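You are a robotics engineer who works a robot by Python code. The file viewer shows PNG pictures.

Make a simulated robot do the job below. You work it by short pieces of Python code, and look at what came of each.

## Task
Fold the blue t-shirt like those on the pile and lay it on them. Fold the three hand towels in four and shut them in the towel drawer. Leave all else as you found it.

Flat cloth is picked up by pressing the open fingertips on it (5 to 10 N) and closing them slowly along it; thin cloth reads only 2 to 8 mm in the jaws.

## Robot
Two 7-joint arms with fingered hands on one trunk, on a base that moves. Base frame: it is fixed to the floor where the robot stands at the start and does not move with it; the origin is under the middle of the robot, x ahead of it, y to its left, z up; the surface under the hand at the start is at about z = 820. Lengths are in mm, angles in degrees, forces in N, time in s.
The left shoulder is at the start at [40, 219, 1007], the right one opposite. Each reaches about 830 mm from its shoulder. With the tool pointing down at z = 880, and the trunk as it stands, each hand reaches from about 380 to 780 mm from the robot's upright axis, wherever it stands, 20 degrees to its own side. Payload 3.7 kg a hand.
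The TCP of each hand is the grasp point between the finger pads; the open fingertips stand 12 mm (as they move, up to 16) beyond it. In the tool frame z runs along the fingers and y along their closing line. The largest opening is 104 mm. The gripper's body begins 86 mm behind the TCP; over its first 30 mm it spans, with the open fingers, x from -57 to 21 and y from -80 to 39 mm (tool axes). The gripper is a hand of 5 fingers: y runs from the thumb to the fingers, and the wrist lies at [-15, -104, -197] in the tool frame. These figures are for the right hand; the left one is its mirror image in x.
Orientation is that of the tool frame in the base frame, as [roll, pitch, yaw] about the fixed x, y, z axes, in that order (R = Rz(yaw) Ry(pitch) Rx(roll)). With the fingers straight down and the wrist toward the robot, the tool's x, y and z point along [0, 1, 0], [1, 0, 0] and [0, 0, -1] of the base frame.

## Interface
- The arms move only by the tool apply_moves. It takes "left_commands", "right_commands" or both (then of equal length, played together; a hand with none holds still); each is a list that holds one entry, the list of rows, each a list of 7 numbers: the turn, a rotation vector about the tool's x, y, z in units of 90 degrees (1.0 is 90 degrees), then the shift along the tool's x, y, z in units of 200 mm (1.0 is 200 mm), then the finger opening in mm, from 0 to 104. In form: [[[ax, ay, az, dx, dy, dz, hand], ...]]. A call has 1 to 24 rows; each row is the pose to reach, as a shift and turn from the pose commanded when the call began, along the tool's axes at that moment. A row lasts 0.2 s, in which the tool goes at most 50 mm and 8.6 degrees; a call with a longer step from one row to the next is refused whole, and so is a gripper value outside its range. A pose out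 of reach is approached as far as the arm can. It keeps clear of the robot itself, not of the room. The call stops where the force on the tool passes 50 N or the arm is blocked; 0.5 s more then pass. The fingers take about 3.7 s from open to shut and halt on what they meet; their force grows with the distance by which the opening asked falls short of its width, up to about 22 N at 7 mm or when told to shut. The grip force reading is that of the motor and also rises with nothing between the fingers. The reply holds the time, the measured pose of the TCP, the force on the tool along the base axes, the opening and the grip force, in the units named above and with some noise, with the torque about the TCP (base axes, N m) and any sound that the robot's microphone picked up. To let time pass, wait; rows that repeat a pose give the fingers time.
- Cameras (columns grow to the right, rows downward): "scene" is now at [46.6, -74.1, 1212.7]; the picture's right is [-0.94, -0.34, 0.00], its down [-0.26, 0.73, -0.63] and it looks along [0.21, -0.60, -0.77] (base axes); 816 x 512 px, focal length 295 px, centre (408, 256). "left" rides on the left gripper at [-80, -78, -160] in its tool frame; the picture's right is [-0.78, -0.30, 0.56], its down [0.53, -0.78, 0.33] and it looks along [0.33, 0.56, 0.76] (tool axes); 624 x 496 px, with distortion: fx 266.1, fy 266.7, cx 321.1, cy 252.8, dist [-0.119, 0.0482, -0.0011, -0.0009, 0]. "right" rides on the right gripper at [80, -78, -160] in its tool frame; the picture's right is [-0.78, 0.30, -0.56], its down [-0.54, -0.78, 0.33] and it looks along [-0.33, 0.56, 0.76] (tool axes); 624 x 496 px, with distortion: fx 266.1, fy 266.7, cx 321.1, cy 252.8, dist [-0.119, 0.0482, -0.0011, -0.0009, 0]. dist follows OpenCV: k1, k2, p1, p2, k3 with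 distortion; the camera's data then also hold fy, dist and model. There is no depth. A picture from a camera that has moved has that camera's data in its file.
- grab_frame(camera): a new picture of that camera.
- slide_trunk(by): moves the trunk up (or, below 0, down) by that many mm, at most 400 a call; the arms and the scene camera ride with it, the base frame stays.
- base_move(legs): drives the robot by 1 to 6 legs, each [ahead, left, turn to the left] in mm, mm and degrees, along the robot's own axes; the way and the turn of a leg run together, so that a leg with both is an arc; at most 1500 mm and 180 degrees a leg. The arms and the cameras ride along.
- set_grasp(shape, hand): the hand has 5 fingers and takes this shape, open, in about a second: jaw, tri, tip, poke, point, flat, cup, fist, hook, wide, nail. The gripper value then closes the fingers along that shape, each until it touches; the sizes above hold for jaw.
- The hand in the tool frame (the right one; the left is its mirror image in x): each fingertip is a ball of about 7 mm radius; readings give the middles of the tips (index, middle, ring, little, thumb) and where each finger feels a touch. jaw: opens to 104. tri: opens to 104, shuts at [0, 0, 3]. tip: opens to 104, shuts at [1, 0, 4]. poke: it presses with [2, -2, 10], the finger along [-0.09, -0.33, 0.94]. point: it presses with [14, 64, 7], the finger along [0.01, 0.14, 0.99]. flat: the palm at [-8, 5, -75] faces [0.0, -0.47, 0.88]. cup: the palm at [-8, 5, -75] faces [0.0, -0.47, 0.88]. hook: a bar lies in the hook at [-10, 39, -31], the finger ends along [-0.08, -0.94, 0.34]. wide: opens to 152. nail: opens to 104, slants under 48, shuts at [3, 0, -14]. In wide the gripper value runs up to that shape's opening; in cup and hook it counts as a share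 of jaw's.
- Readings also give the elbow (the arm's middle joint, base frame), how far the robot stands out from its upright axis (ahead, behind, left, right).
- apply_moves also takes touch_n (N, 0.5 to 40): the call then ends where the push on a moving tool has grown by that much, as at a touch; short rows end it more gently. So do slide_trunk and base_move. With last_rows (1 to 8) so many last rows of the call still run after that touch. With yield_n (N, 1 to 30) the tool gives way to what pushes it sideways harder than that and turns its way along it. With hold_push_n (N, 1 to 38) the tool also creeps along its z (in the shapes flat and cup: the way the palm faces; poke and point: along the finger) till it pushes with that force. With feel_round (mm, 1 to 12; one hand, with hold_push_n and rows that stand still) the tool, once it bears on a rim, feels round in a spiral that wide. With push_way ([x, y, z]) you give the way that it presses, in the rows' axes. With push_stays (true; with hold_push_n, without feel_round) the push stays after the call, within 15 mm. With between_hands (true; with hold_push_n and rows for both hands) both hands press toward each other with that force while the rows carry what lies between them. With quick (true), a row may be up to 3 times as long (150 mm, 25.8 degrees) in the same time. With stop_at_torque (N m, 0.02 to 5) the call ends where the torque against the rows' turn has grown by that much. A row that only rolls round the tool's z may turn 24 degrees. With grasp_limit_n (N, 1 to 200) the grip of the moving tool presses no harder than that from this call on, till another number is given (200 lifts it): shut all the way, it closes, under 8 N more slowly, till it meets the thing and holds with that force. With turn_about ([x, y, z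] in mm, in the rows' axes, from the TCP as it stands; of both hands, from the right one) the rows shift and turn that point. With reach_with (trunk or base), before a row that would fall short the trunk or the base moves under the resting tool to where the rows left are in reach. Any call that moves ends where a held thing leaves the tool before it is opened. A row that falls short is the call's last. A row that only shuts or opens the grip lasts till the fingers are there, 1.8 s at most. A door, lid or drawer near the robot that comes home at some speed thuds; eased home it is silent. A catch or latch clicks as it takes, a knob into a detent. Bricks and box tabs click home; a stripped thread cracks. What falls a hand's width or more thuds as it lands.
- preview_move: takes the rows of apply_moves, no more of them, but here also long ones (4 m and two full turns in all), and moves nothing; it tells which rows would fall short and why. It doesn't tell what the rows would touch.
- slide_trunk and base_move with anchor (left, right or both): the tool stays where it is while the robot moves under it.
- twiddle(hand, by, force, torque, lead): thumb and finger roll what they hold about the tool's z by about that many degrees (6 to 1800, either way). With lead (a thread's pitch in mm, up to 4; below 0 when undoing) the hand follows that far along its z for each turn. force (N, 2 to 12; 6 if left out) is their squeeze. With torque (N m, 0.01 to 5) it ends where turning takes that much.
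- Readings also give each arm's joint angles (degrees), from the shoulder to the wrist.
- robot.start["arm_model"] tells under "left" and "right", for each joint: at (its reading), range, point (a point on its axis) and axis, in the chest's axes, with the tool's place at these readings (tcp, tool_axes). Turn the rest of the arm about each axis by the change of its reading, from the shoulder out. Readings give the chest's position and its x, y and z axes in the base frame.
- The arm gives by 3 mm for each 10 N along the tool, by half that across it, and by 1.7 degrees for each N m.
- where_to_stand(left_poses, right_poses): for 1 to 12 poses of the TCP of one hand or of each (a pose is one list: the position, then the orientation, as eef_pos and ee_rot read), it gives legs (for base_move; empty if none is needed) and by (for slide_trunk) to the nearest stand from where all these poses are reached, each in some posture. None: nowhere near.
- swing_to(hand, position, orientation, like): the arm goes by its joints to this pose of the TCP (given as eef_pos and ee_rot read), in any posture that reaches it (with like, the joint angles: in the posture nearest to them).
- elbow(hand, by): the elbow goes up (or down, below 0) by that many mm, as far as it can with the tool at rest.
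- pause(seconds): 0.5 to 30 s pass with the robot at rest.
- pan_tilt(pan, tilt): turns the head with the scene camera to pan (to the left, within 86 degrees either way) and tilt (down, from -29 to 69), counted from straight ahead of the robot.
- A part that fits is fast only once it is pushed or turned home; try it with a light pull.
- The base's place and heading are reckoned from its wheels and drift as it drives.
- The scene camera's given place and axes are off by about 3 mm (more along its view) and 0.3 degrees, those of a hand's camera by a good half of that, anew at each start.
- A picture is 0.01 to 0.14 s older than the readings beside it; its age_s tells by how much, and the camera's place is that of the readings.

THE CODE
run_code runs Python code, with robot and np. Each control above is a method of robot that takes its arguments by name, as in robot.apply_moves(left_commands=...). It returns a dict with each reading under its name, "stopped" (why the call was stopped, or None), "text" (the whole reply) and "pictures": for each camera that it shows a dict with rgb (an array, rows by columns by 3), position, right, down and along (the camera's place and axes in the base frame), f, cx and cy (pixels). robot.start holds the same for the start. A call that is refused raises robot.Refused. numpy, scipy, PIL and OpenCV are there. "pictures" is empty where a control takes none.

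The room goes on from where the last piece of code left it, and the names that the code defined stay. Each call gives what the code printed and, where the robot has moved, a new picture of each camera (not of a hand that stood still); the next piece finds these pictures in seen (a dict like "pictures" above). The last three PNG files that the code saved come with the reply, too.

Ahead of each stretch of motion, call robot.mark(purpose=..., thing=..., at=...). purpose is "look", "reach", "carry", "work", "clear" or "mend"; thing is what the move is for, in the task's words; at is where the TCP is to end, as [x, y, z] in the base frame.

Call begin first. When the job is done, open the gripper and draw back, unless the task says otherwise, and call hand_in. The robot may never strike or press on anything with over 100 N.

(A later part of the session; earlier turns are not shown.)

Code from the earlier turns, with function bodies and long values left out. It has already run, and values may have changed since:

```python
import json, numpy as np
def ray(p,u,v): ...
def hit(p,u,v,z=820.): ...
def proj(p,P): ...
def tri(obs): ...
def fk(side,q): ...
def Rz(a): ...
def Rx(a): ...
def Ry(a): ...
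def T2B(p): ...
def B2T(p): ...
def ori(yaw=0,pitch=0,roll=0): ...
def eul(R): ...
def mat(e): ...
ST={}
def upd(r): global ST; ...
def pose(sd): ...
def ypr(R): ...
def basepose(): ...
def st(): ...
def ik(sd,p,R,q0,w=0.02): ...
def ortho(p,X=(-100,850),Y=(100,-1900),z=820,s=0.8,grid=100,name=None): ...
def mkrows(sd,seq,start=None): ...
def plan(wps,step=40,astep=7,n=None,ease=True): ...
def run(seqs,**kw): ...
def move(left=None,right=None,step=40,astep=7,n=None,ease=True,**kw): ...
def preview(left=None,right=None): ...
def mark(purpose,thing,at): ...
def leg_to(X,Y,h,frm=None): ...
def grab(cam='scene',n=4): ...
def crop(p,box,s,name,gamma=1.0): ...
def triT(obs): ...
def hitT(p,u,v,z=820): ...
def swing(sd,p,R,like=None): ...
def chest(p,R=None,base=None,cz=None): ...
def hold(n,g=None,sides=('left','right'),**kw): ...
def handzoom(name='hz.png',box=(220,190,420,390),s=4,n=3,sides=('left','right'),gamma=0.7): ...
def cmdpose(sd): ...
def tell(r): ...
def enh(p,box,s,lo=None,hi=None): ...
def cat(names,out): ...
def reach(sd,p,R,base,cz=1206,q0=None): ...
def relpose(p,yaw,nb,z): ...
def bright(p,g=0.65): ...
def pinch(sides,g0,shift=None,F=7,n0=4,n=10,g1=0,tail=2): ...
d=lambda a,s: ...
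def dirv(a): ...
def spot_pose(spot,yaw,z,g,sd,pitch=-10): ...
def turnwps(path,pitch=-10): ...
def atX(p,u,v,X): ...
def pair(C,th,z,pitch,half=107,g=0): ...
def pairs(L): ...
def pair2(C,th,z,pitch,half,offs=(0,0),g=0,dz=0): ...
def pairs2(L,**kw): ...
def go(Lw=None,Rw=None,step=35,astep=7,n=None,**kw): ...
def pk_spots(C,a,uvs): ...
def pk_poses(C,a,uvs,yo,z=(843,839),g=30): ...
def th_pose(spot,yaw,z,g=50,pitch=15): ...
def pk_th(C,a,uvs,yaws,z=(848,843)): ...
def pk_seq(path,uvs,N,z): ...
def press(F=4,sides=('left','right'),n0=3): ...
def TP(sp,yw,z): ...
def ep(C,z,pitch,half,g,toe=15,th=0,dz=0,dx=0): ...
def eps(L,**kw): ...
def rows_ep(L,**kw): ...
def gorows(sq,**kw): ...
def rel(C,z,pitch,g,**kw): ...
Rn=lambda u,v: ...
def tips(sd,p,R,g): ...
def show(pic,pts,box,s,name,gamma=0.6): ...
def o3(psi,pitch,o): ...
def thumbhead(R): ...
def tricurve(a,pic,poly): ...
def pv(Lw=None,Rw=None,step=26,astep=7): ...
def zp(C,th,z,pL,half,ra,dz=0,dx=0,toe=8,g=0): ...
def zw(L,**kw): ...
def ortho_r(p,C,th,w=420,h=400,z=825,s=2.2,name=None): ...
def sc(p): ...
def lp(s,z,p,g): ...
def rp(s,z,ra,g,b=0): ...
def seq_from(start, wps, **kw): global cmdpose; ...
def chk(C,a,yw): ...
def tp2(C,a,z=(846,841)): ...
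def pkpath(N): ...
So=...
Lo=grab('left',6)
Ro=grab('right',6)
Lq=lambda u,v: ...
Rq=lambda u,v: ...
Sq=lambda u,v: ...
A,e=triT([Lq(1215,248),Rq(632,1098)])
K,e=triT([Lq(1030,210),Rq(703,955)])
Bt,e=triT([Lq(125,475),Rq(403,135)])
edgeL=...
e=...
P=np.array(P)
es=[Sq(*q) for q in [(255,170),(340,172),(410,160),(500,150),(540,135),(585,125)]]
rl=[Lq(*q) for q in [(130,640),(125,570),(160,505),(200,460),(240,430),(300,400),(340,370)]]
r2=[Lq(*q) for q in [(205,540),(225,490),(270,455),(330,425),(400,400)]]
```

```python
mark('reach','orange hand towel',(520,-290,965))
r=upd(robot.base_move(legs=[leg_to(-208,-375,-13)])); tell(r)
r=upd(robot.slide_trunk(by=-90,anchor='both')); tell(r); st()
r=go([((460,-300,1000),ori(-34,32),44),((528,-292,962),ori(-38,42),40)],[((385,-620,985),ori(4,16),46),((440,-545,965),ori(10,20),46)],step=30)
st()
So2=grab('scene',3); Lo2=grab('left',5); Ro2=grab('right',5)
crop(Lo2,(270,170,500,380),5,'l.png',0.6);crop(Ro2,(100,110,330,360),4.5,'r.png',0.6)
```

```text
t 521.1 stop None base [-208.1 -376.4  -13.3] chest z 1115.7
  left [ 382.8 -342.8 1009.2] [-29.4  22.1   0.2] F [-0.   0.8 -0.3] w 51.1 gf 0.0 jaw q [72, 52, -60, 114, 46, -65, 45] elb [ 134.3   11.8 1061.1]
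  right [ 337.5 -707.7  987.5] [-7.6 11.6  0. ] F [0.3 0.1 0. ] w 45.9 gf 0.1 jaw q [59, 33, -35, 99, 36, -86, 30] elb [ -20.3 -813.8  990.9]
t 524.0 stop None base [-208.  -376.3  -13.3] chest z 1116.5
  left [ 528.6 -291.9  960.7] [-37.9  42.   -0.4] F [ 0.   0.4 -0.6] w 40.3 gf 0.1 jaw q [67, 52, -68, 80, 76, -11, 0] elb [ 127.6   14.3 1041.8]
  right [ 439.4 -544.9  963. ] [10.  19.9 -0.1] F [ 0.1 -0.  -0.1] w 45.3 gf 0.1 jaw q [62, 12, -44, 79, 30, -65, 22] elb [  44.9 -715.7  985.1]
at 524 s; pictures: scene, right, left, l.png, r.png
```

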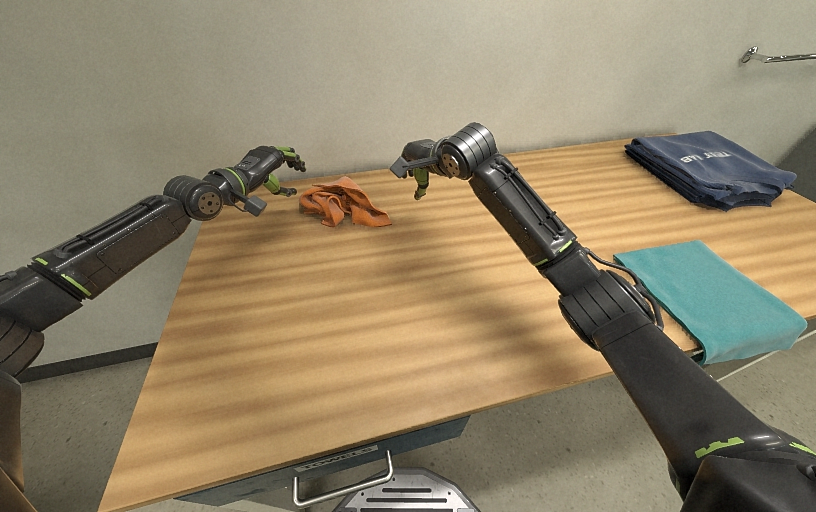

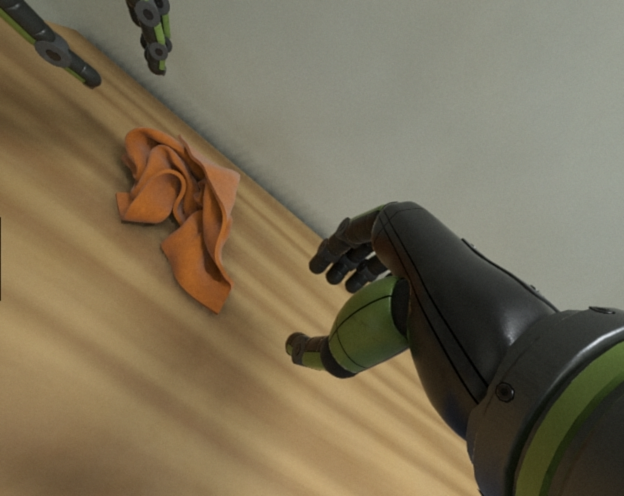

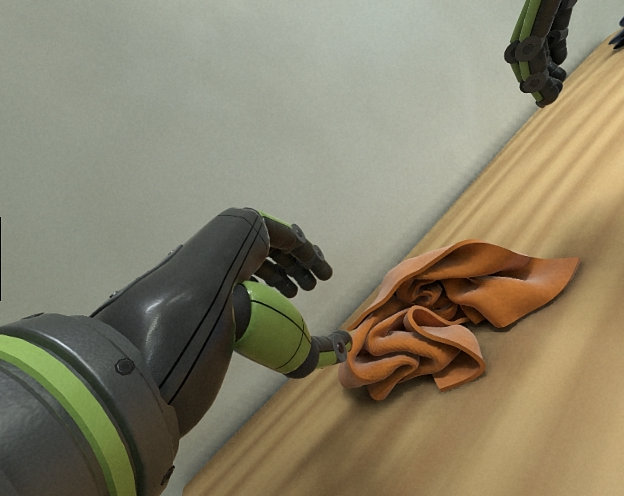

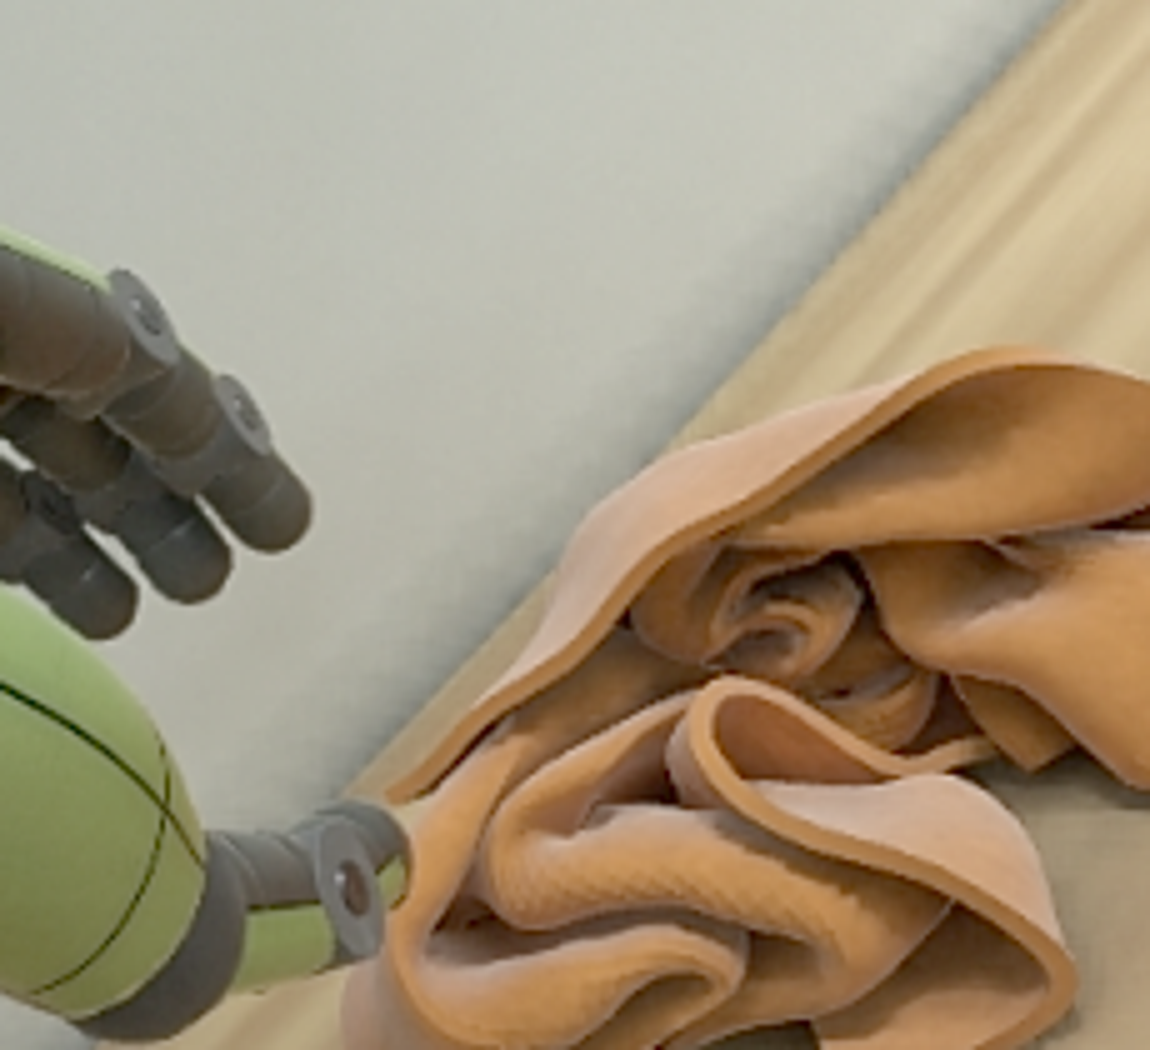

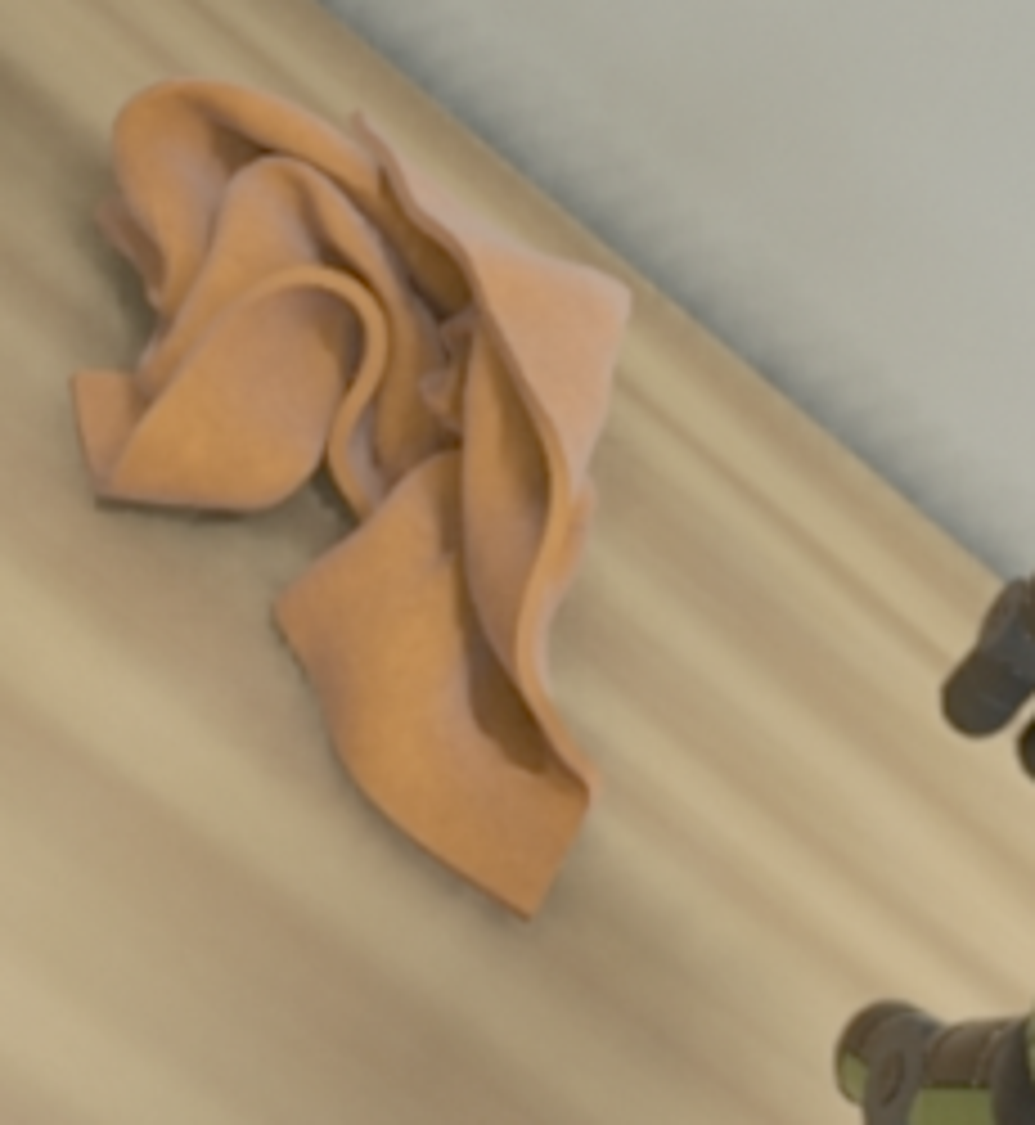

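```python
L2=lambda u,v:(Lo2,270+u/5-.5,170+v/5-.5); R2=lambda u,v:(Ro2,100+u/4.5-.5,110+v/4.5-.5)
print('B',triT([L2(385,797),R2(358,115)]))
print('A',triT([(Lo2,580,258),R2(530,915)]))
print('curl',triT([L2(728,685),R2(335,272)]))
print('C',triT([(Lo2,441,391),R2(72,378)]))
eL=[L2(*q) for q in [(385,797),(430,770),(490,712),(550,668),(600,622),(650,565),(720,520),(850,430),(950,370),(1020,355),(1150,385)]]
for q in [(372,140),(385,165),(400,195),(420,220),(450,243),(470,270),(485,315),(520,380),(555,450)]: print('edge',q,tricurve(R2(*q),Lo2,eL))
crop(So2,(290,165,400,240),10,'s.png',0.7)
crop(Lo2,(330,260,440,360),10,'l.png',0.55)
crop(Ro2,(150,120,230,200),12,'r.png',0.55)
```

```text
B (array([ 619.6, -312.7,  884.2]), array([2.8, 2.8]))
A (array([ 479.6, -499.7,  826.6]), array([1., 1.]))
curl (array([ 549. , -361. ,  887.2]), array([0.6, 0.6]))
C (array([ 525.8, -321.5,  824.1]), array([1.4, 1.4]))
edge (372, 140) (array([ 584.1, -337.8,  900.7]), np.float64(0.2))
edge (385, 165) (array([ 575. , -348.3,  903.3]), np.float64(0.0))
edge (400, 195) (array([ 552.6, -365.9,  914.5]), np.float64(0.2))
edge (420, 220) (array([ 552.4, -372.8,  912.8]), np.float64(0.0))
edge (450, 243) (array([ 559.5, -378.8,  908.4]), np.float64(0.0))
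edge (470, 270) (array([ 559.4, -386.3,  906.3]), np.float64(0.2))
edge (485, 315) (array([ 543.3, -400.6,  910.1]), np.float64(0.2))
edge (520, 380) (array([ 534.2, -418.2,  908.9]), np.float64(0.0))
edge (555, 450) (array([ 528.6, -434.9,  903.9]), np.float64(0.2))
at 524 s; pictures: s.png, l.png, r.png
```

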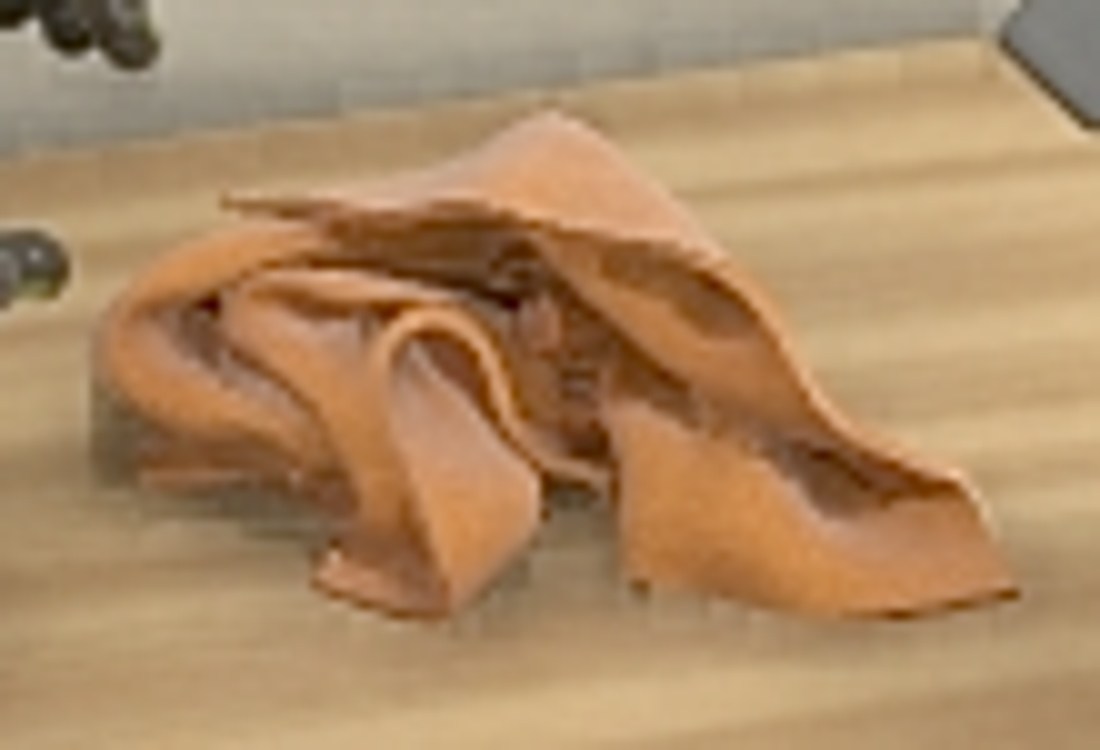

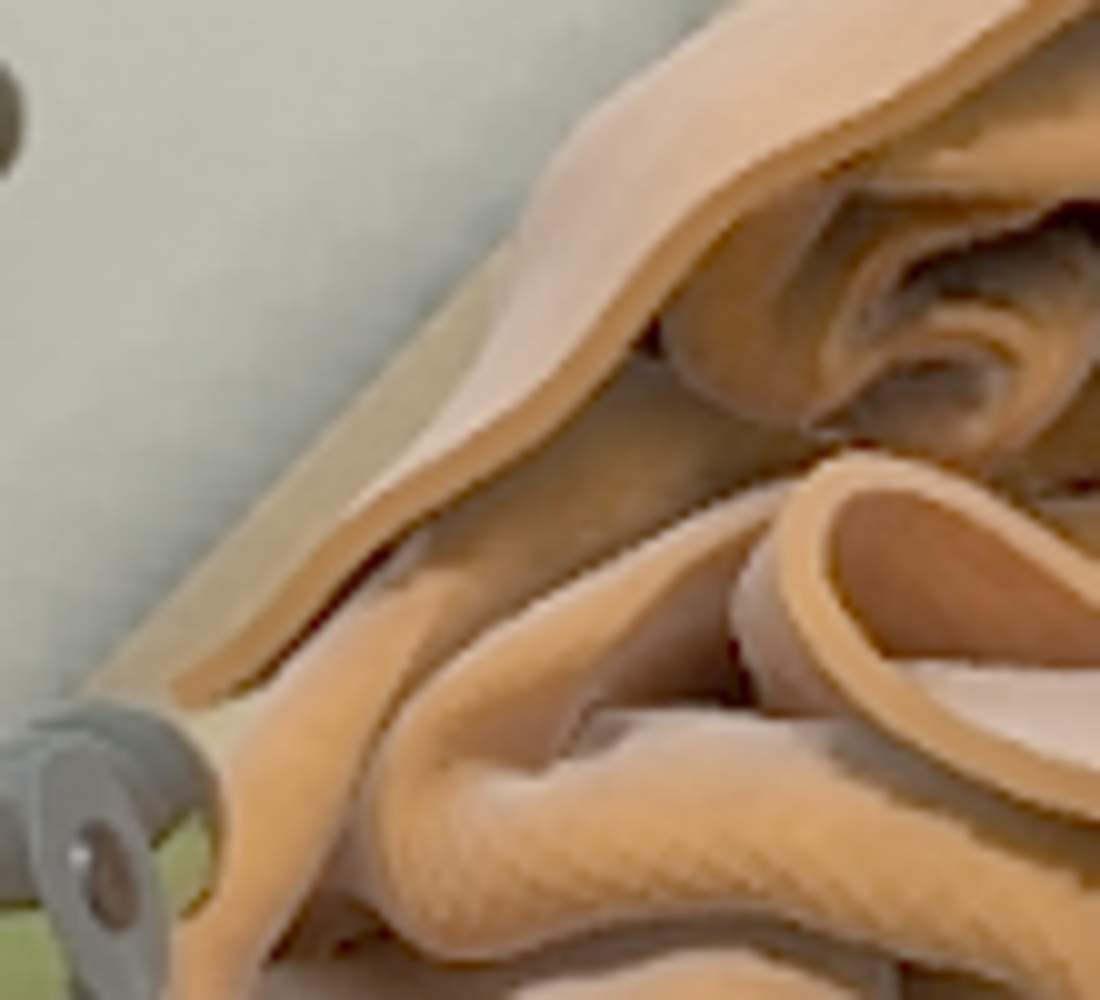

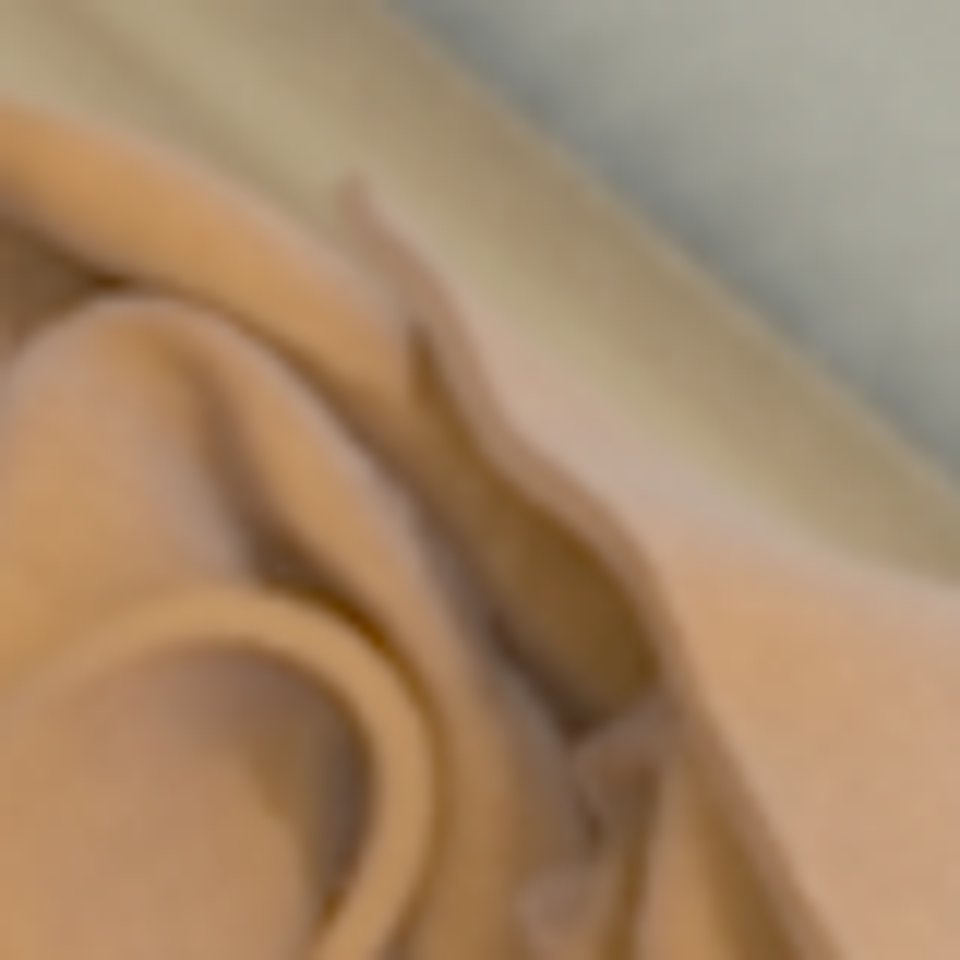

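```python
def thp(T,R,g): return (np.array(T,float)-R@np.array([0,-(g/2+8.5),2.5]),R,g)
RB=ori(-45,47); ins=dirv(-50)
E60=np.array([575,-347,902.])
W0=thp(E60-24*ins+[0,0,0],RB,36); W1=thp(E60+12*ins+[0,0,-11],RB,36); W2=thp(np.array([594,-330,897.])+16*ins+[0,0,8],RB,30)
for w in (W0,W1,W2): print(w[0].round(),reach('left',w[0],w[1],basepose(),cz=1116,q0=ST['left_joint angles'])[:3])
mark('reach','orange hand towel',W2[0])
r=go([W0],None,step=18)
if r:
    st(); So3=grab('scene',3); Lo3=grab('left',4); Ro3=grab('right',4)
    T=[E60,E60+12*ins+[0,0,-11],(620,-312,884),tips('left',*pose('left'),36)[3]]
    show(Lo3,T,(290,250,450,400),6,'l.png',0.55);show(Ro3,T,(120,90,240,200),8,'r.png',0.55);show(So3,T,(285,160,375,230),10,'s.png',0.7)
```

```text
Traceback (most recent call last):
  File "code174", line 4, in <module>
    W0=thp(E60-24*ins+[0,0,0],RB,36); W1=thp(E60+12*ins+[0,0,-11],RB,36); W2=thp(np.array([594,-330,897.])+16*ins+[0,0,8],RB,30)
           ~~~^~~~~~~
ValueError: operands could not be broadcast together with shapes (3,) (2,)
at 524 s; pictures: none, as the robot has not moved
```

```python
ins=np.r_[dirv(-50)[:2],0]
W0=thp(E60-24*ins+[0,0,0],RB,36); W1=thp(E60+12*ins+[0,0,-11],RB,36); W2=thp(np.array([594,-330,897.])+16*ins+[0,0,8],RB,30)
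for w in (W0,W1,W2): print(w[0].round(),reach('left',w[0],w[1],basepose(),cz=1116,q0=ST['left_joint angles'])[:3])
mark('reach','orange hand towel',W2[0])
r=go([(W0[0]-10*ins+[0,0,14],RB,37),W0],None,step=18)
if r:
    st(); So3=grab('scene',3); Lo3=grab('left',4); Ro3=grab('right',4)
    T=[E60,E60+12*ins+[0,0,-11],(620,-312,884),tips('left',*pose('left'),36)[3]]
    show(Lo3,T,(290,250,450,400),6,'l.png',0.55);show(Ro3,T,(120,90,240,200),8,'r.png',0.55);show(So3,T,(285,160,375,230),10,'s.png',0.7)
```

```text
[ 571. -340.  923.] ([55, 28, -34, 53, 108, -28, -65], np.float64(0.2), np.float64(0.0))
[ 594. -368.  912.] ([82, 26, -112, 37, 48, 26, 53], np.float64(0.2), np.float64(0.0))
[ 614. -352.  924.] ([67, 16, -26, 22, 114, -37, -87], np.float64(0.6), np.float64(0.0))
t 526.3 stop None base [-208.1 -376.4  -13.3] chest z 1116.5
  left [ 571.6 -339.1  923.7] [-45.   46.9   0.1] F [-0.2  0.8 -0.8] w 36.6 gf 0.0 jaw q [56, 32, -42, 55, 116, -24, -66] elb [150.4 -76.6 976. ]
  right [ 439.5 -544.8  963.1] [10.  19.9 -0.1] F [-0.  -0.1 -0.1] w 45.3 gf 0.1 jaw q [62, 12, -44, 80, 30, -65, 22] elb [  44.9 -715.7  985.1]
at 526 s; pictures: scene, left, l.png, r.png, s.png
```

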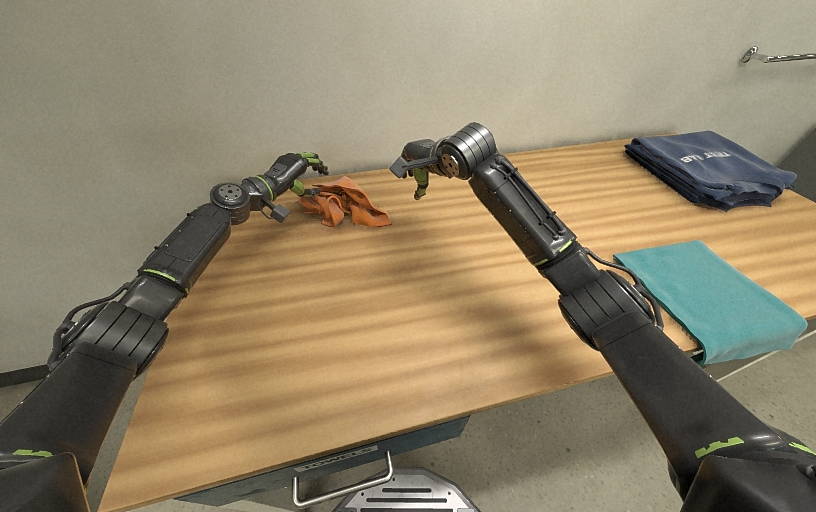

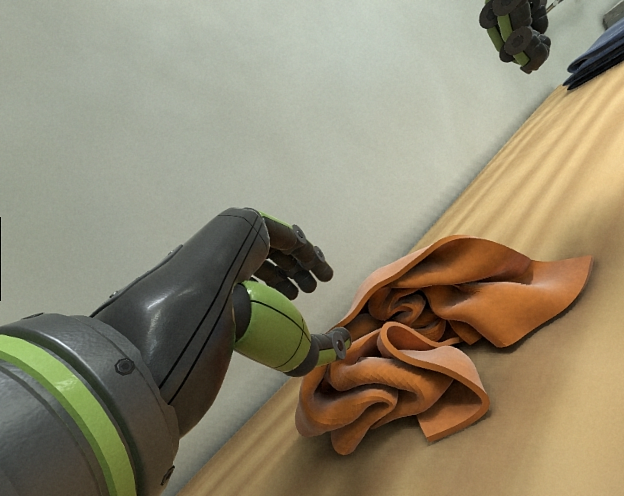

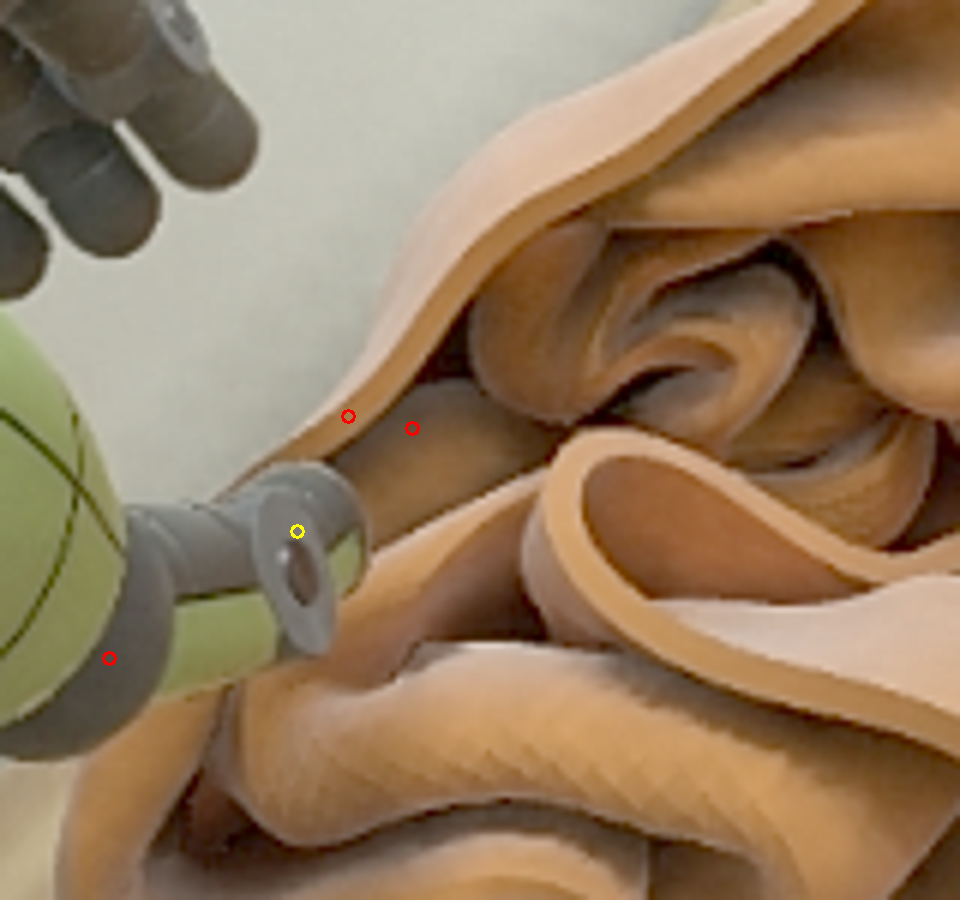

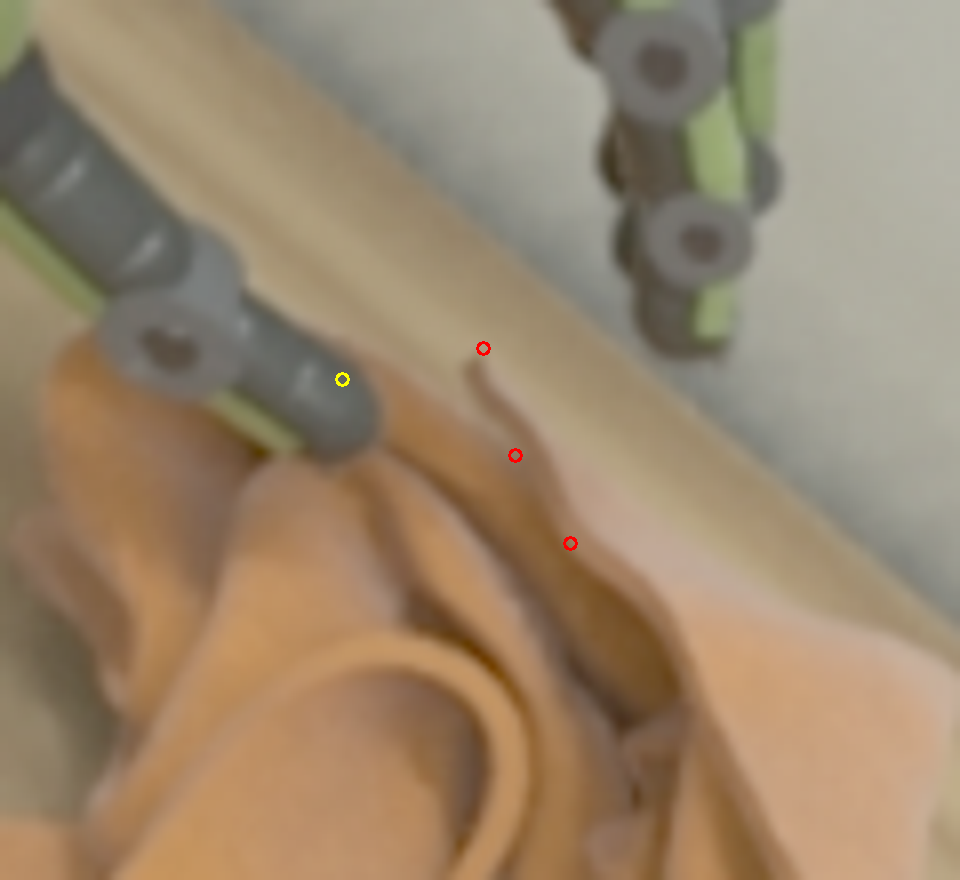

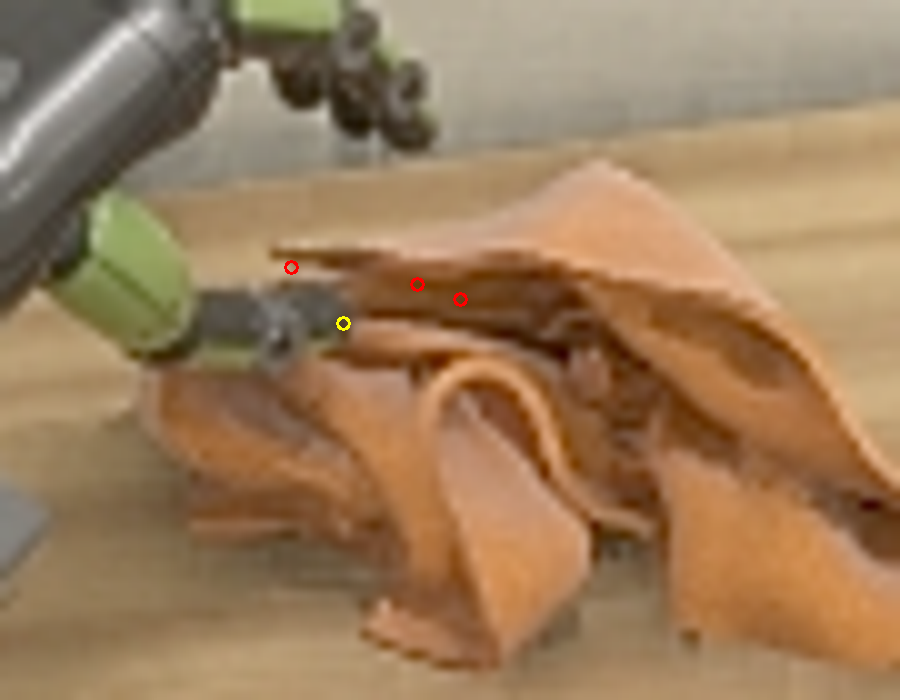

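```python
Wa=thp(E60-6*ins+[0,0,-8],RB,34); W1=thp(E60+16*ins+[0,0,-9],RB,32); W2=thp(np.array([591,-333,897.])+20*ins+[0,0,7],RB,28)
r=go([Wa,W1,W2],None,step=9)
if r:
    st(); So3=grab('scene',3); Lo3=grab('left',4); Ro3=grab('right',4)
    crop(Lo3,(260,230,420,390),6,'l.png',0.55);crop(Ro3,(130,90,250,200),8,'r.png',0.55);crop(So3,(285,160,375,230),10,'s.png',0.7)
```

```text
t 529.3 stop None base [-208.  -376.3  -13.3] chest z 1116.3
  left [ 613.1 -358.4  921.6] [-45.2  46.9   0.4] F [-0.2  0.5 -0.5] w 28.5 gf 0.0 jaw q [65, 19, -34, 29, 119, -34, -84] elb [ 179.1 -149.3 1005. ]
  right [ 439.4 -545.2  963.1] [10.  19.9 -0.1] F [ 0.1 -0.2  0.1] w 45.3 gf 0.0 jaw q [62, 12, -44, 80, 30, -65, 22] elb [  44.9 -715.7  985.1]
at 529 s; pictures: scene, left, l.png, r.png, s.png
```

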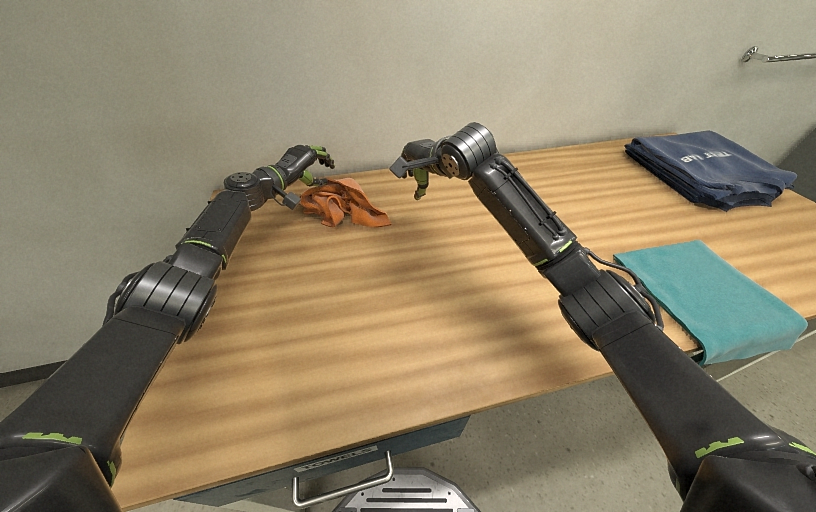

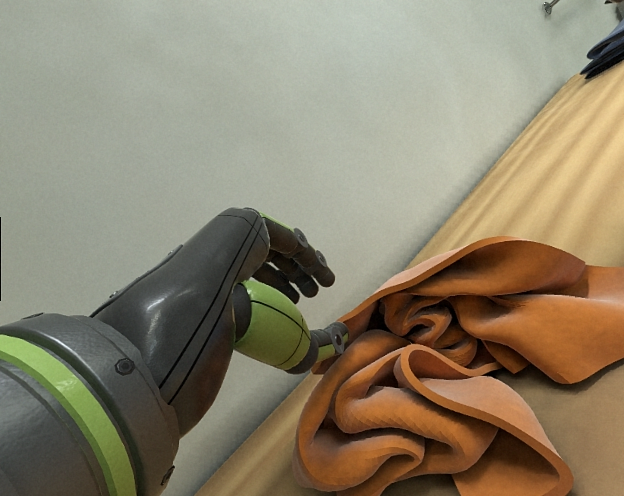

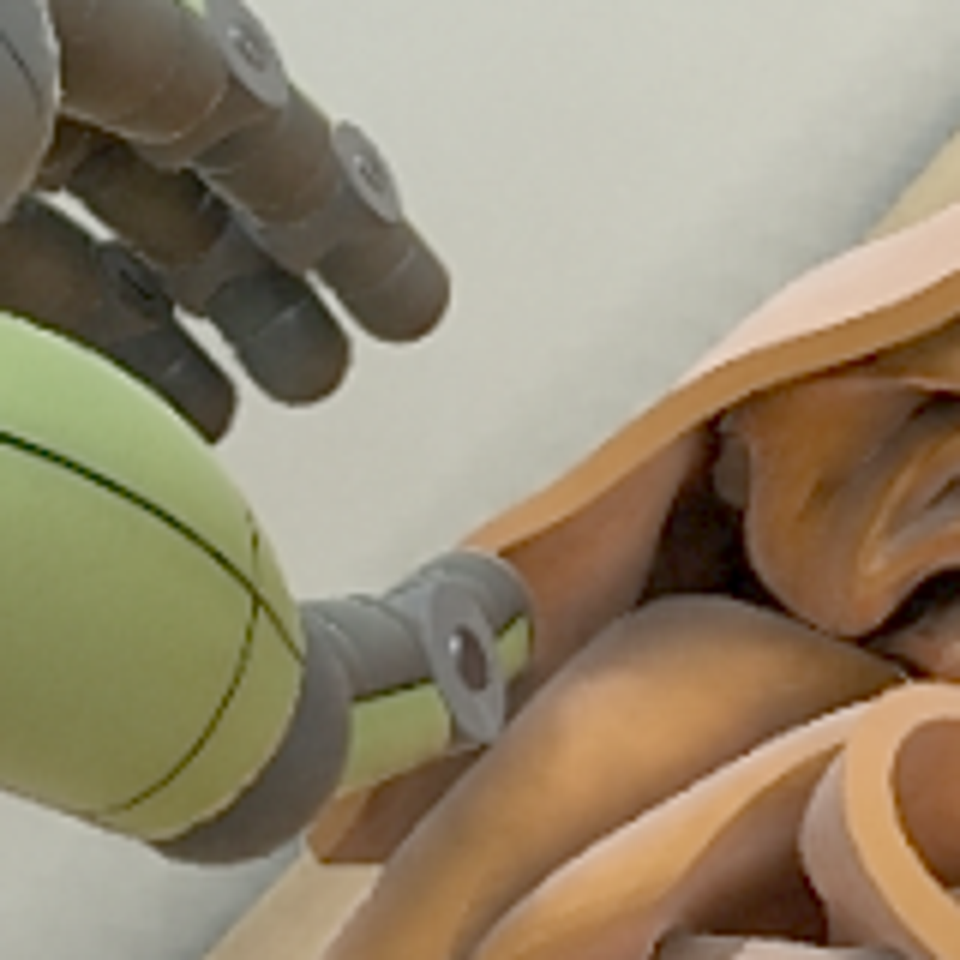

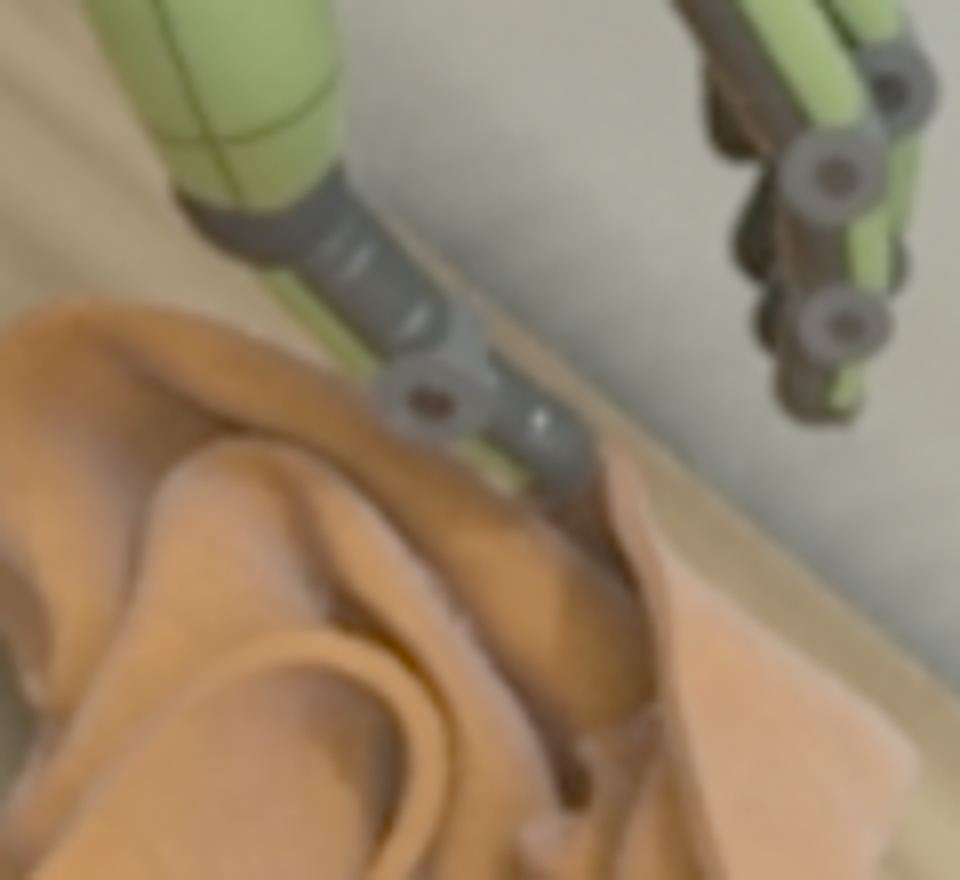

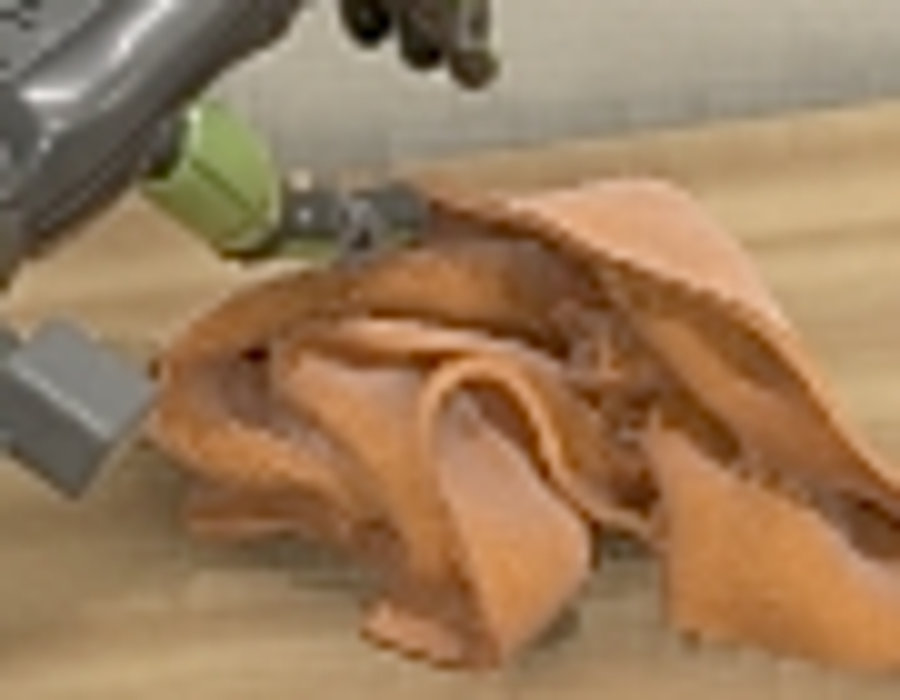

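```python
Tc=np.array([603.6,-348.8,903.5])
RB2=ori(-36,28)
W3=thp(Tc-7*ins+[0,0,-5],ori(-40,38),29); W4=thp(Tc-4*ins+[1,1,-13],RB2,30)
print(reach('left',W4[0],W4[1],basepose(),cz=1116,q0=ST['left_joint angles'])[:3])
r=go([W3,W4],None,step=9,astep=6)
if r:
    st(); So3=grab('scene',3); Lo3=grab('left',4); Ro3=grab('right',4)
    crop(Lo3,(260,230,420,390),6,'l.png',0.55);crop(Ro3,(130,90,250,200),8,'r.png',0.55);crop(So3,(285,160,375,230),10,'s.png',0.7)
```

```text
([76, 16, -56, 22, 96, -30, -43], np.float64(0.2), np.float64(0.0))
t 530.7 stop None base [-208.  -376.3  -13.3] chest z 1116.3
  left [ 618.4 -356.2  904.4] [-35.9  28.1  -0.2] F [-0.2  0.6 -0.5] w 30.4 gf 0.0 jaw q [75, 20, -62, 29, 96, -28, -37] elb [ 192.2 -154.2 1048. ]
  right [ 439.5 -545.3  963.1] [10.  20.  -0.1] F [ 0.1 -0.  -0.1] w 45.3 gf 0.2 jaw q [62, 12, -44, 80, 30, -65, 22] elb [  44.9 -715.7  985.1]
at 531 s; pictures: scene, left, l.png, r.png, s.png
```

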